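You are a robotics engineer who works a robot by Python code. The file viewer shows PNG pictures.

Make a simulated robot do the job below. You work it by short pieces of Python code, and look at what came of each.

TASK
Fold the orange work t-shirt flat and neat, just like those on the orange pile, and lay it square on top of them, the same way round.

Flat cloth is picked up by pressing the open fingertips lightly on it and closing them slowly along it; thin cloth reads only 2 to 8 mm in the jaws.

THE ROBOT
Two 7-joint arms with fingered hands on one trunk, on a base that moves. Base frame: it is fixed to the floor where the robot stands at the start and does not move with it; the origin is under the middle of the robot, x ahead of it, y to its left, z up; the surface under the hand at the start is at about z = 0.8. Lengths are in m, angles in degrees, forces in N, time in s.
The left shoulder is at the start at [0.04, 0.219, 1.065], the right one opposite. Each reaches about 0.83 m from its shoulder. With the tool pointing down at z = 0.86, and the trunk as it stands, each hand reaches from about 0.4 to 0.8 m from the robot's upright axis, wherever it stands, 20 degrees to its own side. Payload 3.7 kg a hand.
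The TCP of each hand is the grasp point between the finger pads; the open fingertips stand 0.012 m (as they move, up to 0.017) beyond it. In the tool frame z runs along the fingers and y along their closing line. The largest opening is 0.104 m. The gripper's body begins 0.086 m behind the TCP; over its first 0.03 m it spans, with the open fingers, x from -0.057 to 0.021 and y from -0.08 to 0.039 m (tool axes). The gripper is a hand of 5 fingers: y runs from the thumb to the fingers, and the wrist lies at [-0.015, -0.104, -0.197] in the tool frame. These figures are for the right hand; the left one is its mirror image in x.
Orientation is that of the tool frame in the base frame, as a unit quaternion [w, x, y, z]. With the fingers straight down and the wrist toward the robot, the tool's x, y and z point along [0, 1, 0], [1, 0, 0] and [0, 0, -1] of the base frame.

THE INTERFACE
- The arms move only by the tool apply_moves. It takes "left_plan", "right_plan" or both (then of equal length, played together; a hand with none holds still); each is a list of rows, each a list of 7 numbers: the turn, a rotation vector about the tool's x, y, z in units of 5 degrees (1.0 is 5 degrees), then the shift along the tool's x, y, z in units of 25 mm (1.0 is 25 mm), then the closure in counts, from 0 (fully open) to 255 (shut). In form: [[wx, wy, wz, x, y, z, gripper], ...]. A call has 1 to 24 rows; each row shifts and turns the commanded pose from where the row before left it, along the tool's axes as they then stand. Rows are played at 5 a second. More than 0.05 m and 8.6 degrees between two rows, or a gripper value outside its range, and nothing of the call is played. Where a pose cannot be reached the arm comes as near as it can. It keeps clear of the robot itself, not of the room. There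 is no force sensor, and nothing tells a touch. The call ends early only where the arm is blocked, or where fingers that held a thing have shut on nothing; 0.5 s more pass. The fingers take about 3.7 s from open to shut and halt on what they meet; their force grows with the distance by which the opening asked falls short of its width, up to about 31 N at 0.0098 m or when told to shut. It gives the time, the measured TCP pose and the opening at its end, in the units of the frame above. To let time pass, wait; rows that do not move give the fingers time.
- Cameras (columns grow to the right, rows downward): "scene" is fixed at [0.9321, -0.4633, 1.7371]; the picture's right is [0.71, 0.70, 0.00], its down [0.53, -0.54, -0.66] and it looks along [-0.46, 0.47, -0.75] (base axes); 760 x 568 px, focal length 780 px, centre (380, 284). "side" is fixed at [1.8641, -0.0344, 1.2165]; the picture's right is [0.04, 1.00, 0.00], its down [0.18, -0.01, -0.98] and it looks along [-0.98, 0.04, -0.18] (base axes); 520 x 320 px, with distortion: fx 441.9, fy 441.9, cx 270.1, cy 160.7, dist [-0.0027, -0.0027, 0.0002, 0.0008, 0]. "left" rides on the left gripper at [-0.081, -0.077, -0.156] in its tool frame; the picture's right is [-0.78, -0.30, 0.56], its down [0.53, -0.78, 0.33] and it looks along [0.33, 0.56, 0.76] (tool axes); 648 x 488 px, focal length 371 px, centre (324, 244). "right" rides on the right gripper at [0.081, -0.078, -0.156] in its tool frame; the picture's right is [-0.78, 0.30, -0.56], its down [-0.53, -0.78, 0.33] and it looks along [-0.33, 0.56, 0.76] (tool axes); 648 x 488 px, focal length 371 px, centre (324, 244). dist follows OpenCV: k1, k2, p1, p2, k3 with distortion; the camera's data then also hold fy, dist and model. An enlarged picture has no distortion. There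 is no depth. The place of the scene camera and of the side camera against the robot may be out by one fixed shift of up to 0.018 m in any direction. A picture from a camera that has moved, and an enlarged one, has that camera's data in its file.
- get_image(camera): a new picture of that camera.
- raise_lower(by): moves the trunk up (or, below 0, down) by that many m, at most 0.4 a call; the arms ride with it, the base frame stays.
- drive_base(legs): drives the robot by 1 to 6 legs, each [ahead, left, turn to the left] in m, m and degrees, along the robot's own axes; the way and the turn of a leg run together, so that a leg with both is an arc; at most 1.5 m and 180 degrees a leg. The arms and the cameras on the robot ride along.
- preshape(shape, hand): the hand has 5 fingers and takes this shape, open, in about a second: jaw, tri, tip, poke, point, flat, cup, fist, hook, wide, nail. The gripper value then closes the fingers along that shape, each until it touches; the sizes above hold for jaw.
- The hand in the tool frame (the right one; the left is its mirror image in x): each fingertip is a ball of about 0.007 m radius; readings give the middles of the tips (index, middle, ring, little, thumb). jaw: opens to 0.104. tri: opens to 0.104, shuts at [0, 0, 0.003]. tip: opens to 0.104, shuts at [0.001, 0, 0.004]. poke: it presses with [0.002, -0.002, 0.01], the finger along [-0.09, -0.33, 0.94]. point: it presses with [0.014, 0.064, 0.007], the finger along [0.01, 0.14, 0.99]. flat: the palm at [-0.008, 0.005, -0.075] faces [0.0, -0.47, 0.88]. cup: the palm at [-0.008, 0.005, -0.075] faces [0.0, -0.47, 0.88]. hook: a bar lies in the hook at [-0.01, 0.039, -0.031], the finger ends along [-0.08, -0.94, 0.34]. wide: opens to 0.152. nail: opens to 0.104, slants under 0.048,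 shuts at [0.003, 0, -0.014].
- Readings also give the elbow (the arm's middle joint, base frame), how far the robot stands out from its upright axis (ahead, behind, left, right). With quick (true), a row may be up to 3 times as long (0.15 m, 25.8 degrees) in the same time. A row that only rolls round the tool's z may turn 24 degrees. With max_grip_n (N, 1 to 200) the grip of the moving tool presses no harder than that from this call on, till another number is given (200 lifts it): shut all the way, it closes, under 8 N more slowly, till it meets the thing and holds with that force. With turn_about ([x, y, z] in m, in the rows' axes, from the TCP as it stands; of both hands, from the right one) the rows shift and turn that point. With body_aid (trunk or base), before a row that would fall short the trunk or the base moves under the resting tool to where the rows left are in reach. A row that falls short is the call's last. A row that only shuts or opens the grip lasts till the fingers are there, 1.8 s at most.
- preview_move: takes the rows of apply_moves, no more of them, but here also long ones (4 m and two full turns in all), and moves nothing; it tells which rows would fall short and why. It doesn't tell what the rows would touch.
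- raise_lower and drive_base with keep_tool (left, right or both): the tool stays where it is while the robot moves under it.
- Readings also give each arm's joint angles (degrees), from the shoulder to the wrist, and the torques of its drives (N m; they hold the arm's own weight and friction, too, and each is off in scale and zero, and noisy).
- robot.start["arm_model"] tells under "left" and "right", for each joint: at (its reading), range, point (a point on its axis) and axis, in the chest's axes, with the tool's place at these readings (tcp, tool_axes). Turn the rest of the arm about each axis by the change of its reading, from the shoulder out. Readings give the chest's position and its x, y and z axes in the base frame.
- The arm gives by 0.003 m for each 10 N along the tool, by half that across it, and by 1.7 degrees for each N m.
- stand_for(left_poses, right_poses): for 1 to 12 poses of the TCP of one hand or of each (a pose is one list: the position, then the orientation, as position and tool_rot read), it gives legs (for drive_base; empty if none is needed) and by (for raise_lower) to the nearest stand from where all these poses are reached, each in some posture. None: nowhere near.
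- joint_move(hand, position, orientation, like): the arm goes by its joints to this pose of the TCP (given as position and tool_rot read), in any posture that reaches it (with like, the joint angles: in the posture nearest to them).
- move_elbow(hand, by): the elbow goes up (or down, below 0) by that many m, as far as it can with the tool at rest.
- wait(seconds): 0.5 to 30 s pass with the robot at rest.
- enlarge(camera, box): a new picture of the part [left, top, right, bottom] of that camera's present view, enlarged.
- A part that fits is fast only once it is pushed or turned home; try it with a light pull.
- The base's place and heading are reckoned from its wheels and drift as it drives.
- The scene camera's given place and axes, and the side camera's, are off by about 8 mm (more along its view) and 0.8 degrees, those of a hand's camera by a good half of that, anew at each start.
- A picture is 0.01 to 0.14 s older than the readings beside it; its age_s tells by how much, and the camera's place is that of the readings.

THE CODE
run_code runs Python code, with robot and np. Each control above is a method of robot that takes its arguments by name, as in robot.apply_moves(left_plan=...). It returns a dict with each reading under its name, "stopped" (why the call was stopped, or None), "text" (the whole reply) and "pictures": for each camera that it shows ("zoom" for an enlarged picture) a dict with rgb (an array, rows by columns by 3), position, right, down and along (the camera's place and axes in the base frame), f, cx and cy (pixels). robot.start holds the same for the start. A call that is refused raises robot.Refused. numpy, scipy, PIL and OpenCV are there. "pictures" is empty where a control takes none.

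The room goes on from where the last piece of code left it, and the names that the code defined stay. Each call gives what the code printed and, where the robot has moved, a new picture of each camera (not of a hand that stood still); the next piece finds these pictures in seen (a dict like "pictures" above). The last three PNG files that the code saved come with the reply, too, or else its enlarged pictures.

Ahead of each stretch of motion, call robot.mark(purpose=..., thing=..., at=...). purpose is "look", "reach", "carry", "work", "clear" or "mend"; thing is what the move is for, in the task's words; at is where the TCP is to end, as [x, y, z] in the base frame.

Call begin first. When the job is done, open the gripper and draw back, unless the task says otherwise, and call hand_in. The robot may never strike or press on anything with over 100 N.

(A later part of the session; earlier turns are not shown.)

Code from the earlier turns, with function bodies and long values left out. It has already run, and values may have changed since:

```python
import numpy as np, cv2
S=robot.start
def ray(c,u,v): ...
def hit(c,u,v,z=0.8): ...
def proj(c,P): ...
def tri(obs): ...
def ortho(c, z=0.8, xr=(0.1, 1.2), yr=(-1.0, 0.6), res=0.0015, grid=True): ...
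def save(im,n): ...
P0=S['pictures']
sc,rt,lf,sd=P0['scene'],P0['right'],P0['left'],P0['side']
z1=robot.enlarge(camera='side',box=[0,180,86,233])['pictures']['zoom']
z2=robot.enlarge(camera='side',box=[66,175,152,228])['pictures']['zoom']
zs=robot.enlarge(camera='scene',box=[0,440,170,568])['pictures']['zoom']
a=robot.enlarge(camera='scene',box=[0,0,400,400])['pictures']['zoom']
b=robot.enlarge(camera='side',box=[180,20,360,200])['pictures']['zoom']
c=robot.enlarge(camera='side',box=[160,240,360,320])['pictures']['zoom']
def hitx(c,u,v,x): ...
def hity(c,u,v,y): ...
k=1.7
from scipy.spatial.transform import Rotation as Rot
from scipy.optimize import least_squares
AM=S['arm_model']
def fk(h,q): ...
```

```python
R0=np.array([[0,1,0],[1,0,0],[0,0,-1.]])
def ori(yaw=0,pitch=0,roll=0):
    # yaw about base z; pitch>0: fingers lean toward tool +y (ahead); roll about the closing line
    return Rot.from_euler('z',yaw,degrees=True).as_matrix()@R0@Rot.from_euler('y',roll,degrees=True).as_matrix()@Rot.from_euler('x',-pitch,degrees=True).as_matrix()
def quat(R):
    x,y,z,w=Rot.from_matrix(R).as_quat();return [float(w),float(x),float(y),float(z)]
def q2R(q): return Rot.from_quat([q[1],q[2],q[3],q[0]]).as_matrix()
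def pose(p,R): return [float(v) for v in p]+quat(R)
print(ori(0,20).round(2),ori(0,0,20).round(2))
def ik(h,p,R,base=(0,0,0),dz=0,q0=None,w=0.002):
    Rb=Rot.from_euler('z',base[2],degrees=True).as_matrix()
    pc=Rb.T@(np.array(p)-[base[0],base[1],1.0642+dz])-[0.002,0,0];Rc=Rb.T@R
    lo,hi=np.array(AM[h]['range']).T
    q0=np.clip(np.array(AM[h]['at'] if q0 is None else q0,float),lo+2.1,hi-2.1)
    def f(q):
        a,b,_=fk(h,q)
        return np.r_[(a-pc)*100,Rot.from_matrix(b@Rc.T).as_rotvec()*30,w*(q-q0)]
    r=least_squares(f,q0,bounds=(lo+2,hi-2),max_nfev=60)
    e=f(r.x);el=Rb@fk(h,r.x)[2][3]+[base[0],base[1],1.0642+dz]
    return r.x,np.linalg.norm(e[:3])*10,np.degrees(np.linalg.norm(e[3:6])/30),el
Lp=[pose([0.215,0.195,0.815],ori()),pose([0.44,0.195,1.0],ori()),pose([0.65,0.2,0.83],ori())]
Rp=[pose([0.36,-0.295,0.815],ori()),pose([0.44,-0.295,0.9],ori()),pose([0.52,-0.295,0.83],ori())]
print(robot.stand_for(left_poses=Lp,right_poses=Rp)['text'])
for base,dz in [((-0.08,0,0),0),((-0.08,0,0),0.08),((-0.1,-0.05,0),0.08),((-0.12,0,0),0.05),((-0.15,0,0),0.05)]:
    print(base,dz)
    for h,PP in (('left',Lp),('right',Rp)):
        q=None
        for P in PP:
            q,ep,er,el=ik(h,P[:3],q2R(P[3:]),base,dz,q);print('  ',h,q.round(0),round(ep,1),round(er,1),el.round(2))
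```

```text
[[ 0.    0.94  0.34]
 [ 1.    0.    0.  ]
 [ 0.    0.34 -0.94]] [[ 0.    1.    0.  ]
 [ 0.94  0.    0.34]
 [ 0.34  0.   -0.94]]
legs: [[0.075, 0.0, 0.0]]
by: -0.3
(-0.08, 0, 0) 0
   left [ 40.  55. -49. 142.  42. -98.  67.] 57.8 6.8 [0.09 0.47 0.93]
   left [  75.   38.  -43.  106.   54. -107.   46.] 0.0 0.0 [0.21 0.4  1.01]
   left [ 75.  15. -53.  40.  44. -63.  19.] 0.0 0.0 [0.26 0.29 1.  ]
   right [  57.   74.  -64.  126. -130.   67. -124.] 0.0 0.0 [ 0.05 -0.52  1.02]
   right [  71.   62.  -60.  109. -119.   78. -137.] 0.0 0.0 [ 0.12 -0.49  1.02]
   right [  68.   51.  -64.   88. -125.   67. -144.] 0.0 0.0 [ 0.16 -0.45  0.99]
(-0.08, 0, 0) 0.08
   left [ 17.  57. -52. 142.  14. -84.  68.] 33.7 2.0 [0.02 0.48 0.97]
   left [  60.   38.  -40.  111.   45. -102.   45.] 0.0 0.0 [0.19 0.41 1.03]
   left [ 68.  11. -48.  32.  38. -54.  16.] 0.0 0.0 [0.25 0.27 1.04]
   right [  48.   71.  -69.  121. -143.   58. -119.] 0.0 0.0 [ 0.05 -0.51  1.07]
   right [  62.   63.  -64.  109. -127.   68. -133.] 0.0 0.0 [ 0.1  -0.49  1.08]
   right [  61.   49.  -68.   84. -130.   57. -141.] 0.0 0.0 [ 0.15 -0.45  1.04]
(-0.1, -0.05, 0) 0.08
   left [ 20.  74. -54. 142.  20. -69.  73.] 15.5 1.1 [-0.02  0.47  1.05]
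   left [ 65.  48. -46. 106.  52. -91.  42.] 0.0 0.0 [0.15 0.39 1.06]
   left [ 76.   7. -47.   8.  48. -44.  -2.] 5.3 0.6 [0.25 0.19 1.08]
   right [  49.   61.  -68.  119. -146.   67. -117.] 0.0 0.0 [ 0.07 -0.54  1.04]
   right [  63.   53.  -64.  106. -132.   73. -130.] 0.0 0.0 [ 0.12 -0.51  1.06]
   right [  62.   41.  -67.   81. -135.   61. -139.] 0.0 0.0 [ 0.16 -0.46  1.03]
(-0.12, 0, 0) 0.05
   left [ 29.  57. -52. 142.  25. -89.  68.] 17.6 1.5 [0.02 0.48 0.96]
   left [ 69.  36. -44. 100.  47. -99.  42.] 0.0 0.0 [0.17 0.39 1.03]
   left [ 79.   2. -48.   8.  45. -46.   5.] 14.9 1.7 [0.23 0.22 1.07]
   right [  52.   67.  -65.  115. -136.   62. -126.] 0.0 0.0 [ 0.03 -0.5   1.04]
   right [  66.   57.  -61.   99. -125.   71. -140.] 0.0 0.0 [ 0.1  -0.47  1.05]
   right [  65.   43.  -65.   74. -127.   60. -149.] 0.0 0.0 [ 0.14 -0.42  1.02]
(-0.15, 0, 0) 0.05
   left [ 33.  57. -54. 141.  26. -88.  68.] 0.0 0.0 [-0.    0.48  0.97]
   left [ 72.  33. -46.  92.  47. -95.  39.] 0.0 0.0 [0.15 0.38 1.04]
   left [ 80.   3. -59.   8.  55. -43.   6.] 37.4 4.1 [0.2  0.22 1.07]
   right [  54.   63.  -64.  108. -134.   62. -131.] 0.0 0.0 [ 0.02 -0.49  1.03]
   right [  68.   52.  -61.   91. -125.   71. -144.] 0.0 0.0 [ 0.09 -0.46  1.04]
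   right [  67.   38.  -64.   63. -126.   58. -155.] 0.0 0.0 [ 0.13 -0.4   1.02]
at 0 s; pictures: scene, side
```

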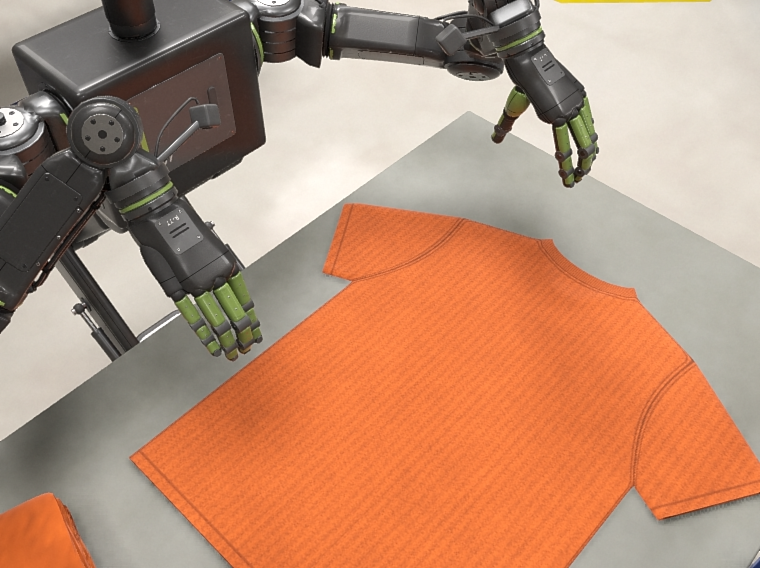

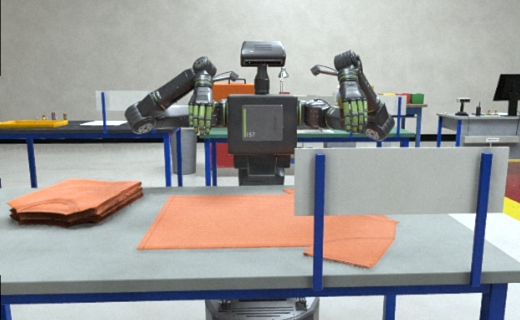

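```python
from scipy.spatial.transform import Slerp
CMD={h:[np.array(S[h+'_position'],float),q2R(S[h+'_tool_rot']),0.] for h in ('left','right')}
LOG=[]
def sync(r):
    for h in ('left','right'):
        CMD[h][0]=np.array(r[h+'_position'],float);CMD[h][1]=q2R(r[h+'_tool_rot'])
def rows_from(h,W):
    p,R,_=CMD[h];rows=[]
    for (p2,R2,g) in W:
        d=R.T@(np.array(p2)-p)/0.025;w=Rot.from_matrix(R.T@R2).as_rotvec(degrees=True)/5
        rows.append([float(v) for v in (*w,*d,min(255,max(0,g)))]);p,R=np.array(p2,float),R2
    return rows
def ease(s): return s*s*(3-2*s)
def line(A,B,n,e=True):
    sl=Slerp([0,1],Rot.from_matrix([A[1],B[1]]));out=[]
    for i in range(1,n+1):
        s=i/n;s=(0.5*s+0.5*ease(s)) if e else s
        out.append((np.array(A[0])*(1-s)+np.array(B[0])*s,sl(s).as_matrix(),A[2]+(B[2]-A[2])*i/n))
    return out
def show(r):
    print('t',r['t'],'stopped',r['stopped'],'base',r['robot x, y, heading'],'chest',r['chest position'])
    for h in ('left','right'):
        e=Rot.from_matrix(q2R(r[h+'_tool_rot'])@CMD[h][1].T).as_rotvec(degrees=True)
        print(h,r[h+'_position'],'err mm',np.round((np.array(r[h+'_position'])-CMD[h][0])*1000,1),'deg',e.round(1),'gap',r[h+'_finger_gap'],'g',round(CMD[h][2]))
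        print('   tips',r[h+'_fingertips']);print('   q',r[h+'_joint angles'],'tq',r[h+'_joint torques'],'el',r[h+'_elbow'])
def prev(L=None,Rr=None):
    kw={}
    if L is not None: kw['left_plan']=rows_from('left',L)
    if Rr is not None: kw['right_plan']=rows_from('right',Rr)
    print(robot.preview_move(**kw)['text'])
def go(L=None,Rr=None,quiet=False,**k):
    global last
    kw=dict(k)
    if L is not None: kw['left_plan']=rows_from('left',L)
    if Rr is not None: kw['right_plan']=rows_from('right',Rr)
    r=robot.apply_moves(**kw)
    for h,W in (('left',L),('right',Rr)):
        if W is not None: CMD[h]=[np.array(W[-1][0],float),W[-1][1],W[-1][2]]
    last=r;LOG.append(r)
    if not quiet or r['stopped']: show(r)
    if r['stopped']: print(r['text'])
    return r
robot.mark(purpose='reach',thing='orange work t-shirt, near sleeve and hem corner',at=[0.23,0.195,0.87])
r=robot.drive_base(legs=[[-0.145,0,0]]);sync(r);show(r);last=r
L=line(CMD['left'],([0.235,0.195,0.87],ori(),165),14)
Rr=line(CMD['right'],([0.365,-0.30,0.87],ori(),165),14)
prev(L,Rr)
```

```text
t 1.8 stopped None base [-0.1511, 0.004, 0.0] chest [-0.1498, 0.0006, 1.0643]
left [0.3694, 0.2458, 1.0629] err mm [0. 0. 0.] deg [0. 0. 0.] gap 0.1037 g 0
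   tips [[-0.0064, 0.0582, 0.0021], [0.0105, 0.0595, 0.0038], [0.028, 0.0599, -0.0004], [0.0425, 0.0568, -0.0189], [0.0003, -0.0597, 0.0023]]
   q [81.5, 40.1, -37.0, 99.6, 58.2, -111.5, 37.0] tq [13.01, 0.67, 5.06, 0.09, -0.67, 0.74, 0.05] el [0.1391, 0.4151, 1.0441]
right [0.2603, -0.1827, 1.0398] err mm [0. 0. 0.] deg [0. 0. 0.] gap 0.1037 g 0
   tips [[0.0054, 0.0583, 0.0034], [-0.0113, 0.0596, 0.0043], [-0.0277, 0.059, 0.0001], [-0.0427, 0.0576, -0.0185], [-0.0006, -0.0595, 0.0024]]
   q [87.6, 45.6, -47.3, 124.7, -105.9, 114.3, -114.8] tq [10.48, 0.66, 5.48, -2.03, -0.87, -0.49, 0.0] el [0.1218, -0.4349, 1.0691]
every row is in reach
left fingertips at the last pose, as now bent (base frame): [[0.293, 0.189, 0.868], [0.294, 0.206, 0.867], [0.295, 0.223, 0.871], [0.292, 0.238, 0.89], [0.176, 0.195, 0.869]]
right fingertips at the last pose, as now bent (base frame): [[0.423, -0.294, 0.867], [0.424, -0.311, 0.866], [0.424, -0.328, 0.87], [0.422, -0.343, 0.889], [0.306, -0.3, 0.868]]
at 2 s; pictures: scene, right, left, side
```

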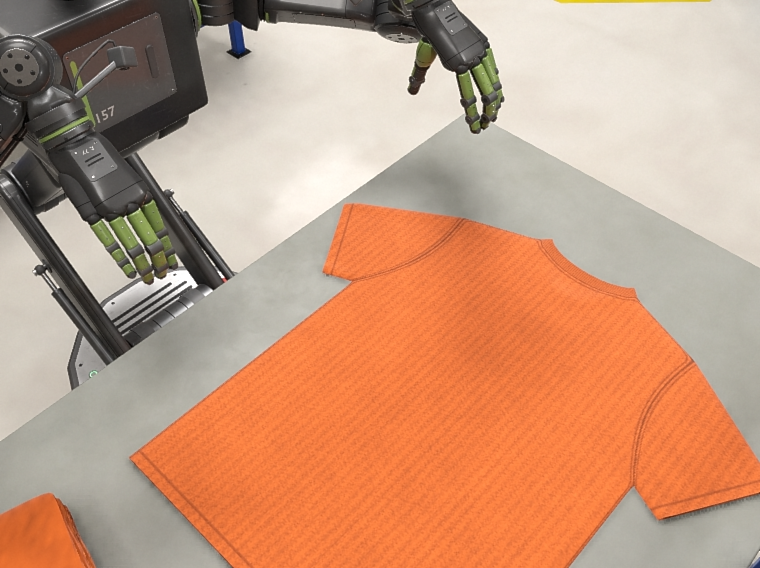

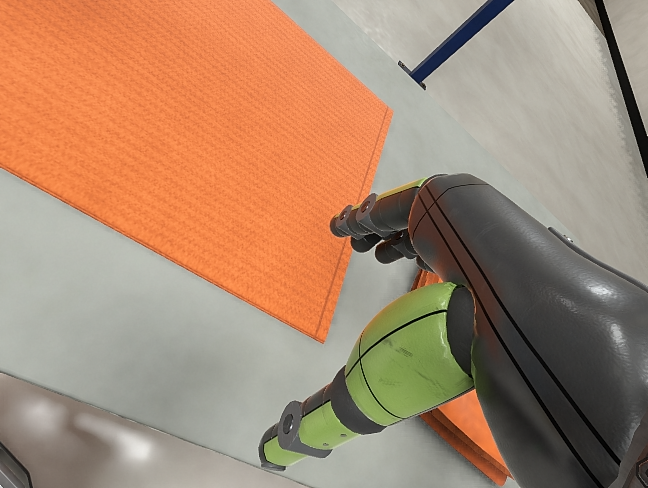

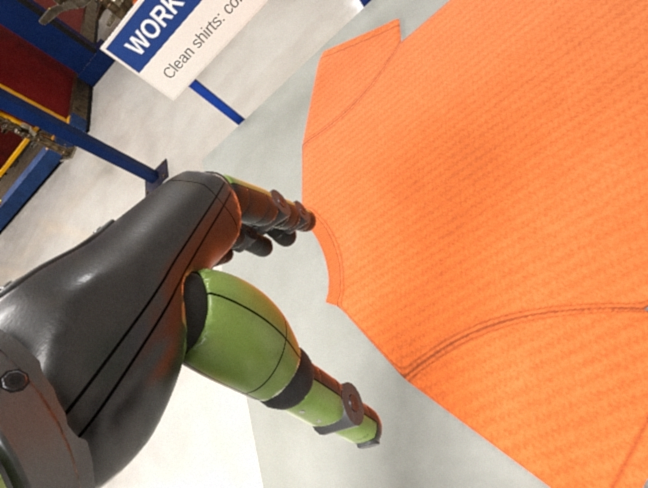

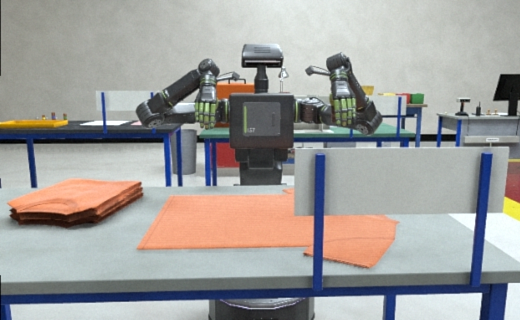

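```python
P1=dict(seen);r1=last
r=go(L,Rr)
```

```text
t 5.8 stopped None base [-0.1511, 0.004, 0.0] chest [-0.1492, -0.0, 1.0671]
left [0.2346, 0.195, 0.8707] err mm [-0.4  0.   0.7] deg [-0.2 -0.  -0.3] gap 0.0357 g 165
   tips [[-0.006, 0.0266, 0.0033], [0.0105, 0.0245, 0.0038], [0.028, 0.0258, -0.0002], [0.0433, 0.0272, -0.0124], [0.0002, -0.0256, 0.0035]]
   q [59.0, 58.3, -55.3, 141.5, 49.7, -96.0, 69.9] tq [9.08, 4.28, 5.6, -0.25, -0.79, 0.28, 0.0] el [0.0502, 0.4809, 0.985]
right [0.3646, -0.2997, 0.8699] err mm [-0.4  0.3 -0.1] deg [ 0.1  0.1 -0.2] gap 0.035 g 165
   tips [[0.0055, 0.0255, 0.0039], [-0.0114, 0.026, 0.0044], [-0.0262, 0.026, -0.0002], [-0.0434, 0.0278, -0.0113], [-0.0002, -0.0262, 0.0031]]
   q [69.2, 64.7, -64.1, 110.3, -121.4, 72.5, -134.9] tq [10.91, 5.09, 9.16, -0.07, -0.55, -0.58, -0.01] el [0.035, -0.498, 1.0223]
at 6 s; pictures: scene, right, left, side
```

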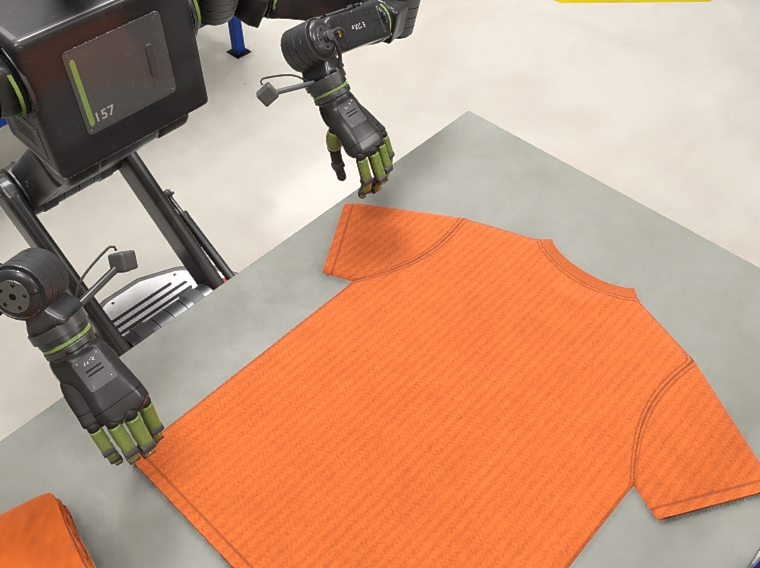

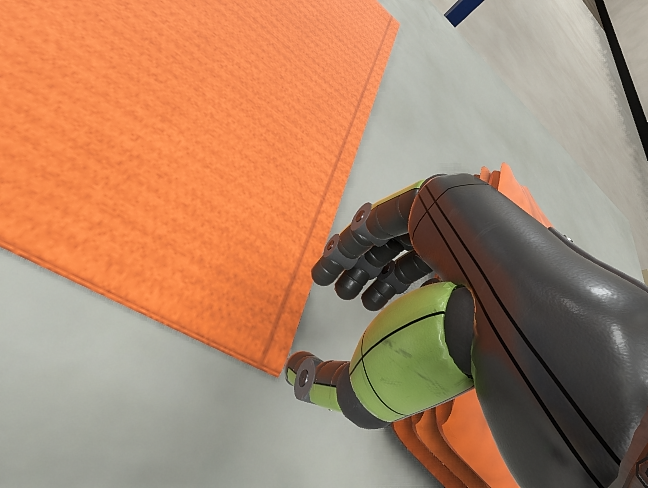

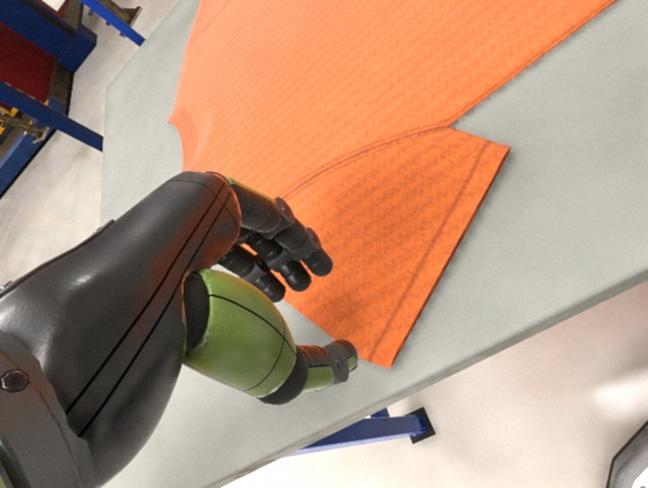

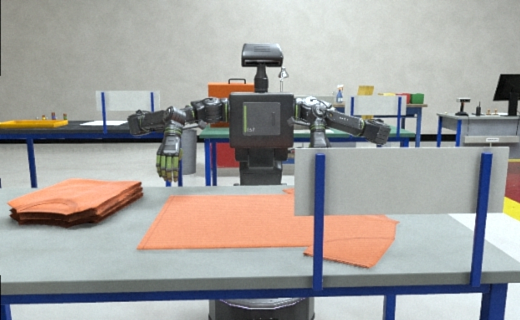

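```python
P2=dict(seen);r2=last
def orange(c):
    im=c['rgb'].astype(np.float32);return (im[...,0]-im[...,2])/(im[...,0]+20)
def refine(c,u,v,w=4):
    o=np.clip(orange(c),0,0.45)*500
    p=cv2.cornerSubPix(o.astype(np.float32),np.array([[[u,v]]],np.float32),(w,w),(-1,-1),(3,40,0.01))[0,0]
    return (p+0.5) if np.linalg.norm(p-[u,v])<3 else np.array([u,v],float)
V={'sc':(P1['scene'],'scene',0),'sd':(P1['side'],'side',0),'r0':(P0['right'],'right',0),'r1':(P1['right'],'right',1),'r2':(P2['right'],'right',1),'l0':(P0['left'],'left',0),'l1':(P1['left'],'left',1),'l2':(P2['left'],'left',1)}
OBS={'hemN':dict(sc=(129,458),r0=(282,481),r1=(324,343),r2=(279,377),sd=(168,196)),
'hemF':dict(r0=(378,160),r1=(393,110),r2=(400,22),sd=(137,249)),
'slvNtip':dict(sc=(347,204),l2=(390,368)),'slvNlow':dict(sc=(323,273),l2=(510,147)),'pitN':dict(sc=(351,281),l2=(452,126)),
'shN':dict(sc=(464,219),l1=(407,380)),'neckN':dict(sc=(552,239),l1=(327,302)),'neckF':dict(sc=(634,289),l0=(326,301),l2=(168,121)),
'shF':dict(sc=(694,362),l0=(329,205),l1=(303,146)),'slvFtip':dict(l0=(347,96),l1=(323,51),sd=(369,267)),
'slvFlow':dict(sc=(657,520),l0=(442,66),l1=(399,19)),'pitF':dict(sc=(634,486),l0=(445,94),l1=(401,41))}
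for n,o in OBS.items():
    for k in o:
        if not n.startswith('sh'): o[k]=refine(V[k][0],*o[k])
    print(n,{k:np.round(v,1).tolist() for k,v in o.items()})
def tipsW(r,h): return np.array(r[h+'_position'])+np.array(r[h+'_fingertips'])@q2R(r[h+'_tool_rot']).T
tiles=[]
for cam,hs,box in (('right',['right'],[270,230,420,400]),('left',['left'],[230,220,380,390]),('scene',['left'],[315,140,405,210]),('scene',['right'],[90,410,180,480])):
    z=robot.enlarge(camera=cam,box=box)['pictures']['zoom'];im=z['rgb'].copy()
    im=(255*(im/255.)**0.7).astype(np.uint8)
    for h in hs:
        for P in tipsW(r2,h):
            u,v=proj(z,P);rad=0.007*z['f']/((P-z['position'])@z['along']);cv2.circle(im,(int(u),int(v)),int(rad),(0,255,255),1)
            print(cam,h,round(u),round(v))
    tiles.append((z,im))
save(np.hstack([tiles[0][1],tiles[1][1]]),'z0.png');save(np.hstack([tiles[2][1],tiles[3][1]]),'z1.png')
```

```text
hemN {'sc': [128.39999389648438, 457.5], 'r0': [279.8999938964844, 482.3999938964844], 'r1': [323.29998779296875, 344.3999938964844], 'r2': [278.1000061035156, 378.29998779296875], 'sd': [170.5, 195.39999389648438]}
hemF {'r0': [378.3999938964844, 160.1999969482422], 'r1': [394.0, 111.0], 'r2': [400.3999938964844, 23.600000381469727], 'sd': [136.5, 249.10000610351562]}
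slvNtip {'sc': [347.0, 204.0], 'l2': [390.29998779296875, 369.29998779296875]}
slvNlow {'sc': [322.0, 272.3999938964844], 'l2': [511.20001220703125, 147.0]}
pitN {'sc': [351.0, 281.79998779296875], 'l2': [451.20001220703125, 126.0999984741211]}
shN {'sc': [464, 219], 'l1': [407, 380]}
neckN {'sc': [552.5, 238.89999389648438], 'l1': [325.3999938964844, 302.1000061035156]}
neckF {'sc': [634.4000244140625, 287.70001220703125], 'l0': [323.70001220703125, 302.1000061035156], 'l2': [167.39999389648438, 122.0]}
shF {'sc': [694, 362], 'l0': [329, 205], 'l1': [303, 146]}
slvFtip {'l0': [348.79998779296875, 95.0999984741211], 'l1': [323.29998779296875, 51.099998474121094], 'sd': [368.8999938964844, 268.5]}
slvFlow {'sc': [657.7999877929688, 520.7999877929688], 'l0': [441.70001220703125, 64.80000305175781], 'l1': [399.1000061035156, 18.600000381469727]}
pitF {'sc': [633.5, 486.8999938964844], 'l0': [445.8999938964844, 91.5999984741211], 'l1': [401.79998779296875, 40.5]}
right right 262 113
right right 328 155
right right 398 187
right right 501 209
right right 198 383
left left 374 135
left left 313 188
left left 233 221
left left 133 239
left left 437 410
scene left 426 523
scene left 477 480
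scene left 543 427
scene left 601 349
scene left 269 386
scene right 638 256
scene right 549 328
scene right 462 375
scene right 355 420
scene right 416 73
at 6 s; pictures: z0.png, z1.png
```

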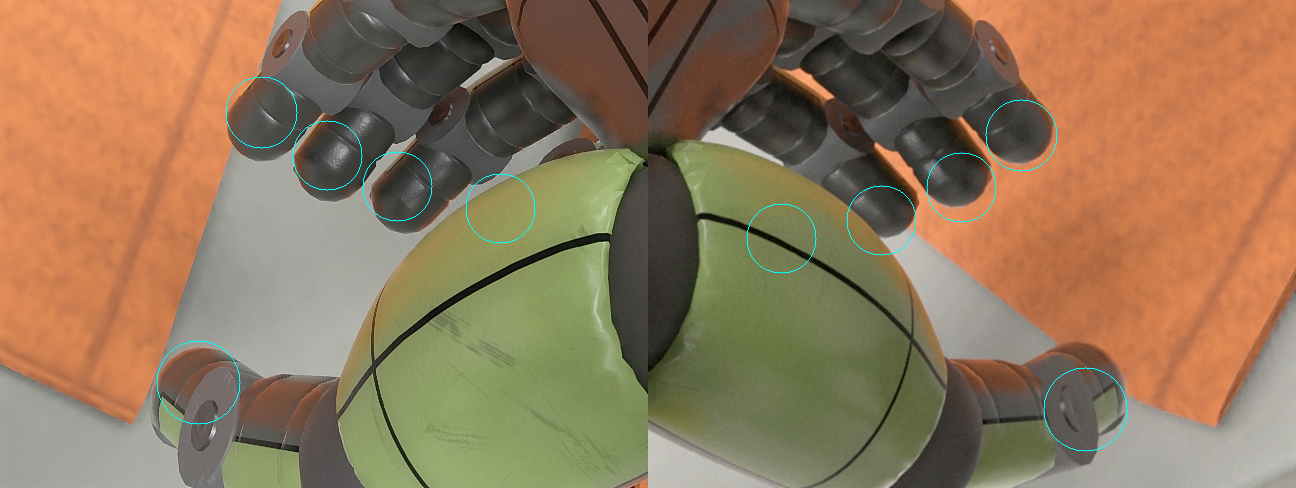

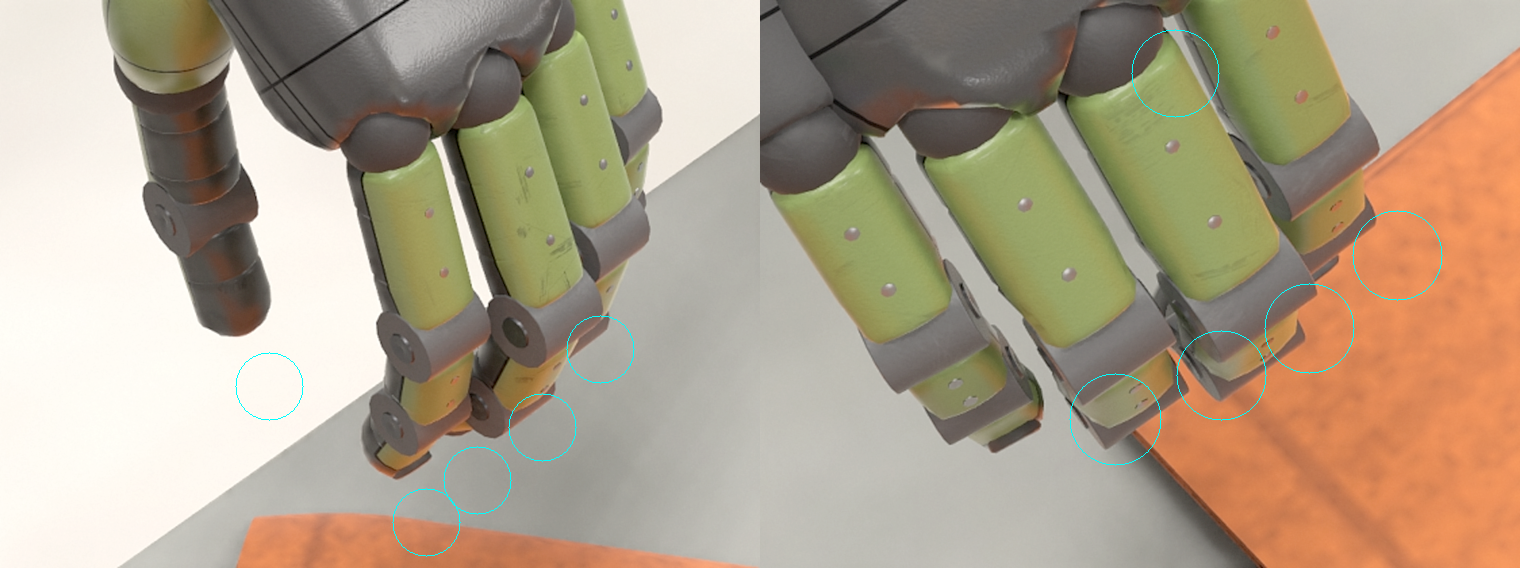

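```python
def corr(c,x):
    B=np.array([c['right'],c['down'],c['along']]).T
    B2=B@Rot.from_rotvec(np.radians(x[3:6])).as_matrix()
    d=dict(c);d['position']=np.array(c['position'])+B@x[:3]/1000;d['right'],d['down'],d['along']=B2.T;return d
TIP=[(tiles[0][0],'right',tipsW(r2,'right')[[0,1,2,4]],[(261,126),(328,166),(405,198),(193,389)],4,None),
     (tiles[1][0],'left',tipsW(r2,'left')[[0,1,2,4]],[(371,128),(310,175),(233,207),(436,386)],4,None),
     (tiles[2][0],'scene',tipsW(r2,'left')[[0,4]],[(395,445),(235,302)],8,'l2'),
     (tiles[3][0],'scene',tipsW(r2,'right')[[2,3]],[(372,375),(243,410)],20,'r2')]
cams=['scene','side','right','left'];names=list(OBS);hv=[k for k in V if k[0] in 'rl']
def unpack(x):
    C={c:x[6*i:6*i+6] for i,c in enumerate(cams)};o=24
    Pn={n:x[o+3*i:o+3*i+3] for i,n in enumerate(names)};o+=3*len(names)
    D={k:x[o+3*i:o+3*i+3] for i,k in enumerate(hv)};o+=3*len(hv)
    return C,Pn,D,x[o]
def res(x):
    C,Pn,D,z0=unpack(x);e=[]
    for n,o in OBS.items():
        for k,uv in o.items():
            c=corr(V[k][0],C[V[k][1]]);P=Pn[n]-(D[k]/1000 if k in D else 0)
            e+=list((proj(c,P)-uv)/1.0)
        e.append((Pn[n][2]-z0)/0.0015)
    for z,cam,PW,uv,s,k in TIP:
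        e+=list(((proj(corr(z,C[cam]),PW+(D[k]/1000 if k else 0))-uv)/s).ravel())
    for c in cams:
        sp,sr=(11,0.6) if c in('scene','side') else (3,0.35)
        e+=list(C[c][:3]/sp)+list(C[c][3:]/sr)
    for k in hv: e+=list(D[k]/2.5)
    return np.array(e)
x0=np.r_[np.zeros(24),np.concatenate([hit(V[list(o)[0]][0],*o[list(o)[0]],0.805) for o in OBS.values()]),np.zeros(3*len(hv)),0.805]
sol=least_squares(res,x0,loss='soft_l1',x_scale='jac');CC,PN,DD,z0=unpack(sol.x)
cov=np.linalg.inv(sol.jac.T@sol.jac)
print('z0',z0,'+-',np.sqrt(cov[-1,-1]),'rms',np.sqrt(np.mean(sol.fun**2)))
for c in cams: print(c,CC[c].round(2))
for n in names: print(n,PN[n].round(4))
print({k:v.round(1) for k,v in DD.items()})
def cam(n,src=None): return corr((src or seen)[n],CC[n])
print('r2 hemN',hit(cam('right'),*OBS['hemN']['r2'],z0),'l2 tip',hit(cam('left'),*OBS['slvNtip']['l2'],z0))
```

```text
z0 0.8032999409758809 +- 0.002595496707106818 rms 0.5836439817947101
scene [ 4.06  3.83 26.95 -0.41  0.1   0.43]
side [-2.21 11.58 23.9  -0.08 -0.1   0.03]
right [-0.75 -1.34 -0.81  0.2   0.29  0.06]
left [ 1.56  1.36 -3.49 -0.27 -0.31  0.09]
hemN [ 0.3459 -0.3245  0.8028]
hemF [ 0.8408 -0.3123  0.8029]
slvNtip [0.2094 0.2024 0.8032]
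slvNlow [0.2956 0.069  0.8045]
pitN [0.3394 0.0879 0.8031]
shN [0.375  0.3139 0.8029]
neckN [0.5106 0.3776 0.8038]
neckF [0.6622 0.3793 0.8031]
shF [0.7979 0.3178 0.8032]
slvFtip [0.97   0.2067 0.8033]
slvFlow [0.8854 0.074  0.804 ]
pitF [0.8394 0.0926 0.8031]
{'r0': array([ 0.4, -0.1, -0.4]), 'r1': array([ 0.3, -1.3,  0.7]), 'r2': array([-0. , -3.5,  2.3]), 'l0': array([-1.6,  1.1, -0.4]), 'l1': array([ 1.1,  0.7, -0.8]), 'l2': array([0.1, 1.7, 0.2])}
r2 hemN [ 0.34532799 -0.31952496  0.80329994] l2 tip [0.20918437 0.20028313 0.80329994]
at 6 s; pictures: none, as the robot has not moved
```

```python
z1c,z2c,zsc=corr(z1,CC['side']),corr(z2,CC['side']),corr(zs,CC['scene'])
print('top fold corner',tri([(zsc,232,236),(z2c,905/2,82/2)]))
print('bot fold corner',tri([(zsc,291,290),(z2c,928/2,216/2)]))
za=robot.enlarge(camera='right',box=[455,150,563,231])['pictures']['zoom']
zb=robot.enlarge(camera='right',box=[370,370,528,488])['pictures']['zoom']
save(za['rgb'],'z0.png');save(zb['rgb'],'z1.png')
zp=corr(robot.enlarge(camera='side',box=[0,160,160,250])['pictures']['zoom'],CC['side'])
save(ortho(zp,z=0.86,xr=(0.2,0.9),yr=(-0.95,-0.3),res=0.001),'o2.png')
```

```text
top fold corner (array([ 0.35244603, -0.42157548,  0.85330216]), [array([0. , 0.2]), array([ 0. , -0.2])])
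bot fold corner (array([ 0.3523218 , -0.41732667,  0.81392978]), [array([ 0.2, -0.1]), array([-0.1, -0.1])])
at 6 s; pictures: z0.png, z1.png, o2.png
```

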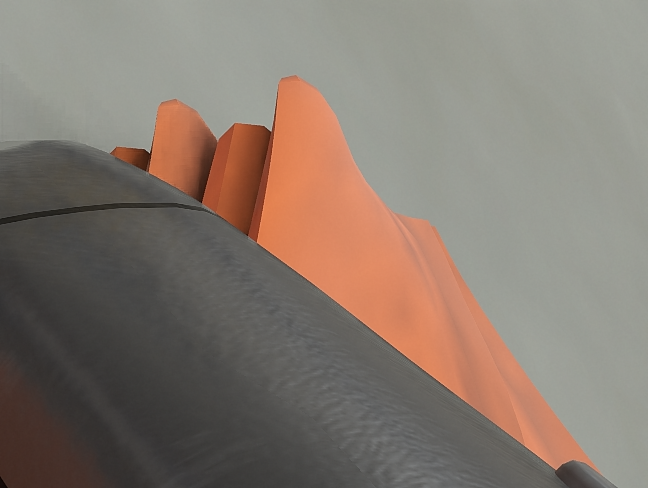

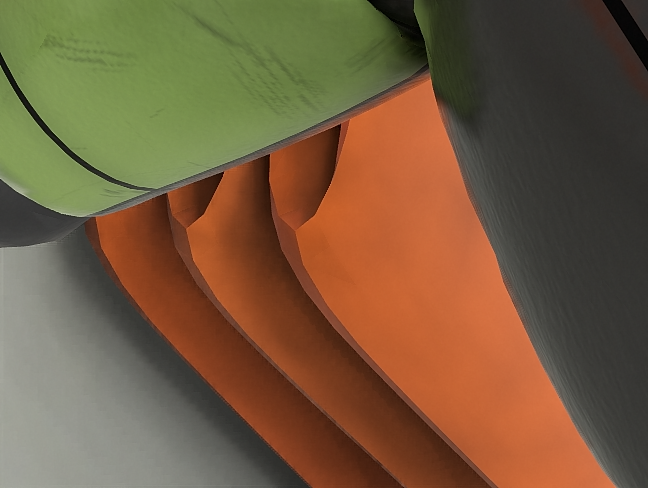

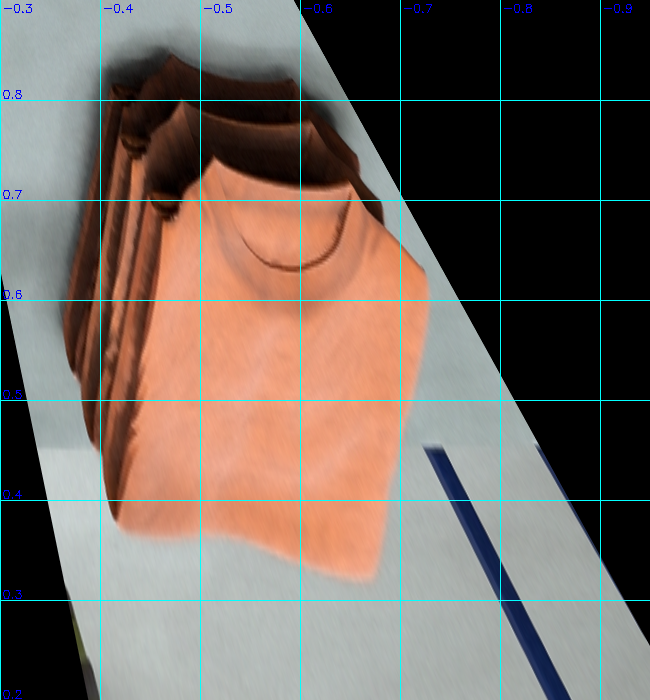

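```python
robot.mark(purpose='reach',thing='orange work t-shirt, near sleeve and hem corner',at=[0.252,0.186,0.812])
def mk(p,R,g): return (np.array(p,float),R,g)
gL=mk([0.252,0.186,0.814],ori(),165);gR=mk([0.375,-0.297,0.814],ori(),165)
up=lambda A,dz,dx=0,dy=0,g=None:(np.array(A[0])+[dx,dy,dz],A[1],A[2] if g is None else g)
L=line(CMD['left'],up(gL,0.012),4)+line(up(gL,0.012),gL,3)
Rr=line(CMD['right'],up(gR,0.012),4)+line(up(gR,0.012),gR,3)
r=go(L,Rr)
za=robot.enlarge(camera='right',box=[240,230,440,410]);zb=robot.enlarge(camera='left',box=[230,220,430,400])
```

```text
t 7.6 stopped None base [-0.1511, 0.004, 0.0] chest [-0.1494, 0.0001, 1.0633]
left [0.2518, 0.1853, 0.8151] err mm [-0.2 -0.7  1.1] deg [-0.2  0.  -0.2] gap 0.0357 g 165
   tips [[-0.006, 0.0266, 0.0033], [0.0105, 0.0245, 0.0038], [0.028, 0.0258, -0.0002], [0.0433, 0.0272, -0.0124], [0.0002, -0.0256, 0.0035]]
   q [54.2, 56.3, -62.4, 136.9, 39.1, -89.6, 70.5] tq [8.32, 3.41, 5.3, 0.72, -0.49, 0.24, 0.05] el [0.0491, 0.4741, 0.9599]
right [0.3746, -0.2961, 0.8143] err mm [-0.4  0.9  0.3] deg [ 0.2  0.  -0.2] gap 0.035 g 165
   tips [[0.0055, 0.0255, 0.0039], [-0.0114, 0.026, 0.0044], [-0.0262, 0.026, -0.0002], [-0.0434, 0.0278, -0.0113], [-0.0002, -0.0262, 0.0031]]
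   q [63.9, 62.7, -66.7, 107.3, -127.3, 66.2, -133.1] tq [10.49, 5.16, 9.11, 0.26, -0.63, -0.66, 0.07] el [0.038, -0.4919, 0.9999]
at 8 s; pictures: scene, right, left, side, 030_zoom.png, 031_zoom.png
```

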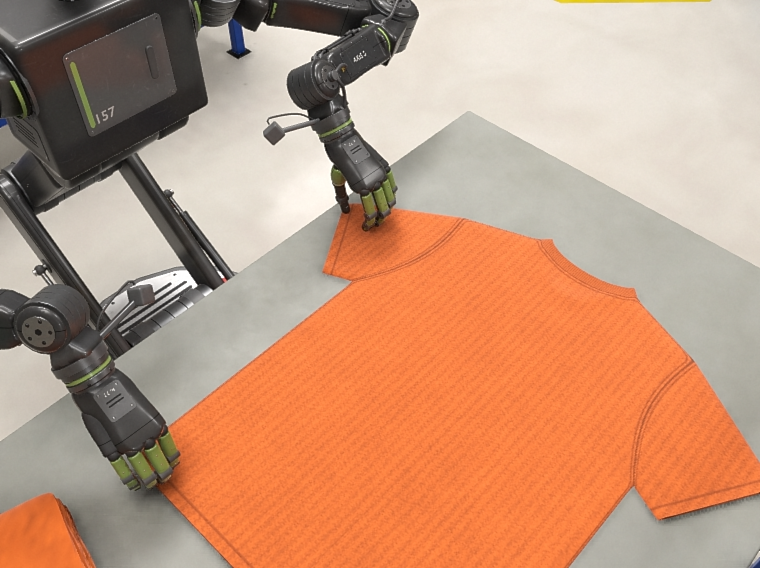

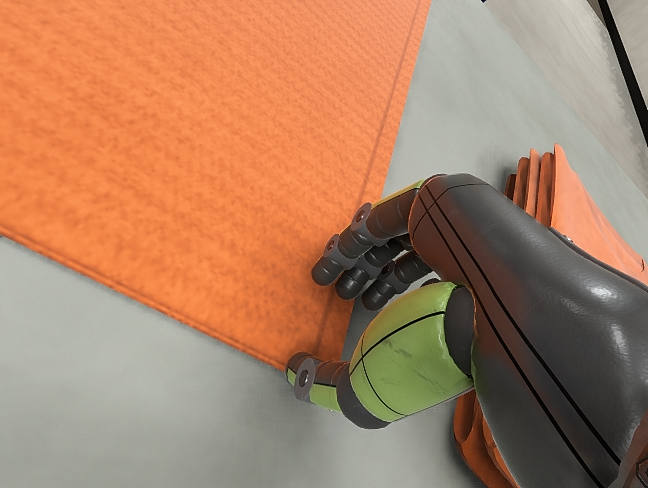

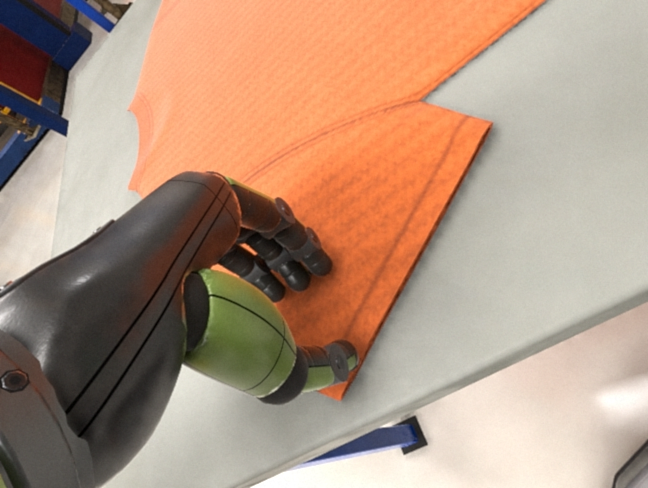

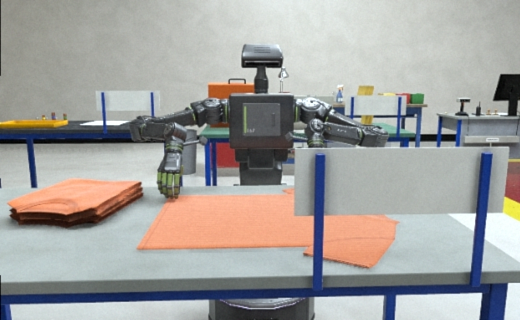

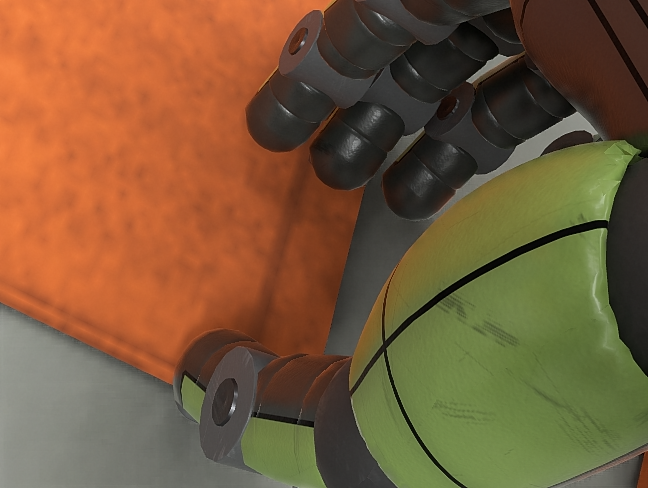

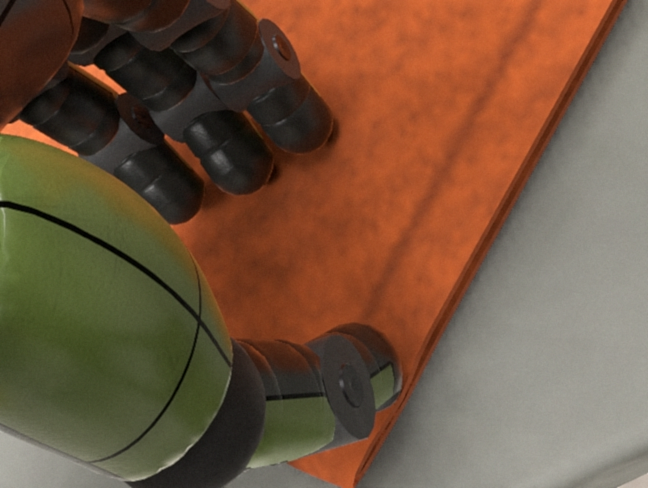

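```python
r3=last;P3=dict(seen)
r=go(line(CMD['left'],up(CMD['left'],-0.004),2),line(CMD['right'],up(CMD['right'],-0.005),2))
za=robot.enlarge(camera='right',box=[240,230,440,410]);zb=robot.enlarge(camera='left',box=[230,220,430,400])
```

```text
t 8.4 stopped None base [-0.1511, 0.0041, 0.0] chest [-0.15, 0.0001, 1.0637]
left [0.2525, 0.1857, 0.8142] err mm [ 0.5 -0.3  4.2] deg [-0.2 -0.3 -0.2] gap 0.0388 g 165
   tips [[-0.0057, 0.0252, 0.0038], [0.0111, 0.0249, 0.0029], [0.028, 0.0258, -0.0002], [0.0433, 0.0272, -0.0124], [-0.0001, -0.0266, 0.0016]]
   q [53.9, 56.4, -62.5, 136.7, 38.6, -89.2, 70.5] tq [6.14, 3.9, 3.32, 1.11, -0.07, 0.16, 0.09] el [0.048, 0.474, 0.9599]
right [0.3744, -0.297, 0.8108] err mm [-0.6  0.   1.8] deg [ 0.1 -0.2 -0.1] gap 0.0354 g 165
   tips [[0.0055, 0.0255, 0.0039], [-0.0114, 0.026, 0.0044], [-0.0262, 0.026, -0.0002], [-0.0434, 0.0278, -0.0113], [-0.0002, -0.0262, 0.0031]]
   q [63.4, 62.7, -66.8, 107.2, -127.8, 65.6, -132.9] tq [8.9, 5.86, 7.28, 0.47, -0.39, -0.38, 0.03] el [0.0379, -0.4919, 0.9991]
at 8 s; pictures: scene, right, side, 034_zoom.png, 035_zoom.png
```

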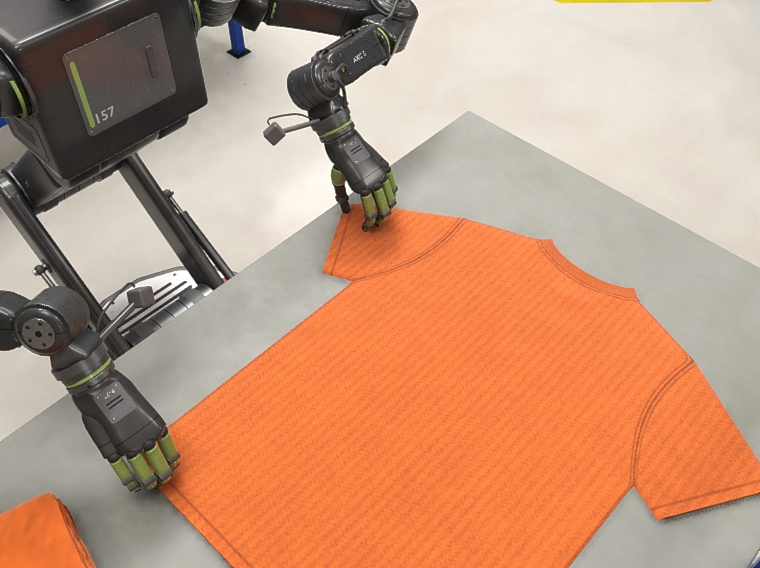

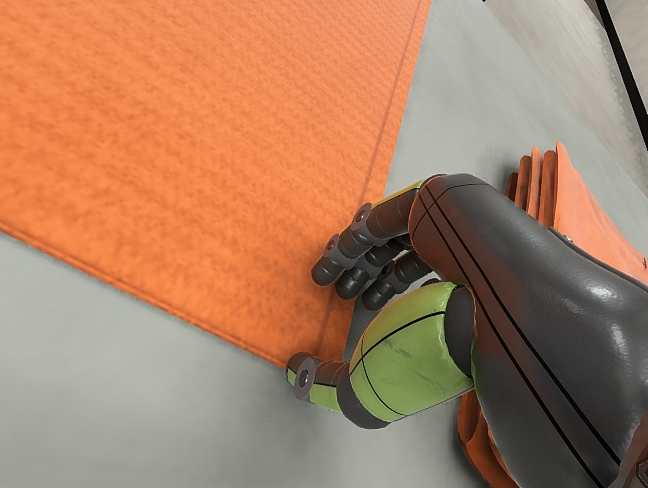

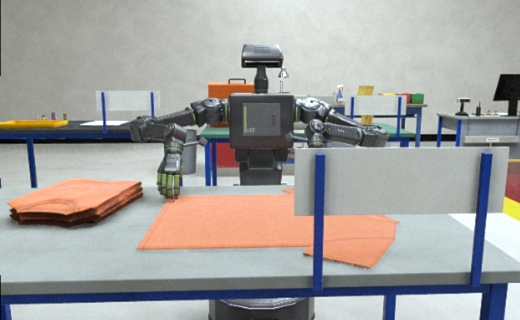

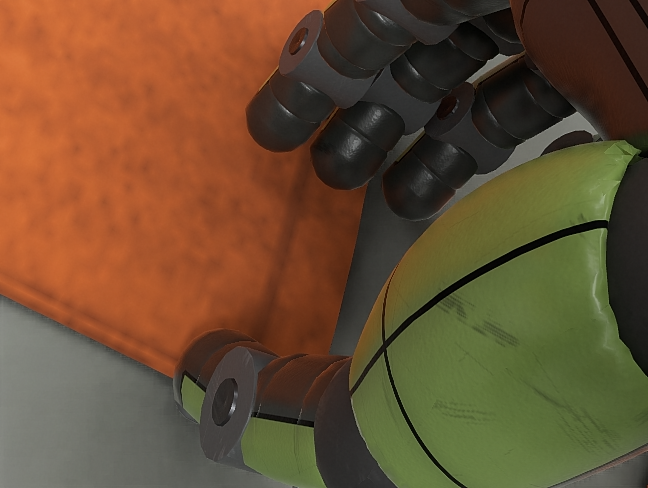

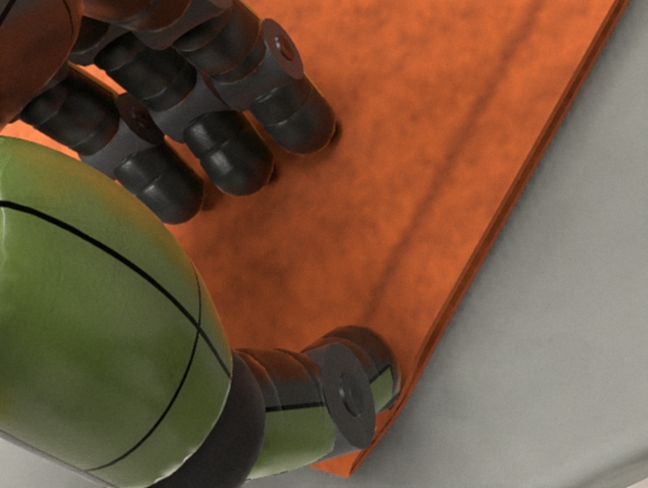

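```python
robot.mark(purpose='work',thing='orange work t-shirt, pinch near sleeve and hem corner',at=[0.268,0.186,0.812])
aL=up(CMD['left'],0.0015);aR=up(CMD['right'],-0.0005)
L=line(aL,up(aL,0,0.016,g=255),10,False);Rr=line(aR,up(aR,0,0.016,g=255),10,False)
r=go(L+L[-1:],Rr+Rr[-1:])
za=robot.enlarge(camera='right',box=[220,220,440,420]);zb=robot.enlarge(camera='left',box=[230,210,450,410])
```

```text
t 11.1 stopped None base [-0.1511, 0.004, 0.0] chest [-0.1496, -0.0, 1.0636]
left [0.2676, 0.1851, 0.8134] err mm [-0.4 -0.9  1.9] deg [-0.2 -0.1 -0.3] gap 0.0003 g 255
   tips [[-0.0081, 0.0065, 0.0033], [0.0118, 0.0041, 0.0016], [0.027, 0.0021, 0.0007], [0.0423, 0.0039, -0.0123], [0.0012, 0.0026, -0.0018]]
   q [54.6, 55.1, -62.2, 133.5, 39.2, -88.2, 68.7] tq [7.44, 3.56, 4.52, 0.61, -0.49, -0.1, -0.03] el [0.0542, 0.4699, 0.958]
right [0.3906, -0.2974, 0.8107] err mm [-0.4 -0.4  2.2] deg [ 0.1 -0.2 -0.1] gap 0.0054 g 255
   tips [[0.0133, 0.0105, 0.0037], [-0.0114, 0.0081, 0.002], [-0.0261, 0.0065, -0.0005], [-0.0428, 0.0087, -0.0119], [0.0021, 0.0036, -0.0033]]
   q [64.2, 60.5, -66.8, 103.4, -127.3, 65.3, -134.8] tq [9.61, 4.62, 7.06, 0.16, -0.39, -0.35, 0.0] el [0.0482, -0.4858, 0.9959]
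at 11 s; pictures: scene, right, left, side, 038_zoom.png, 039_zoom.png
```

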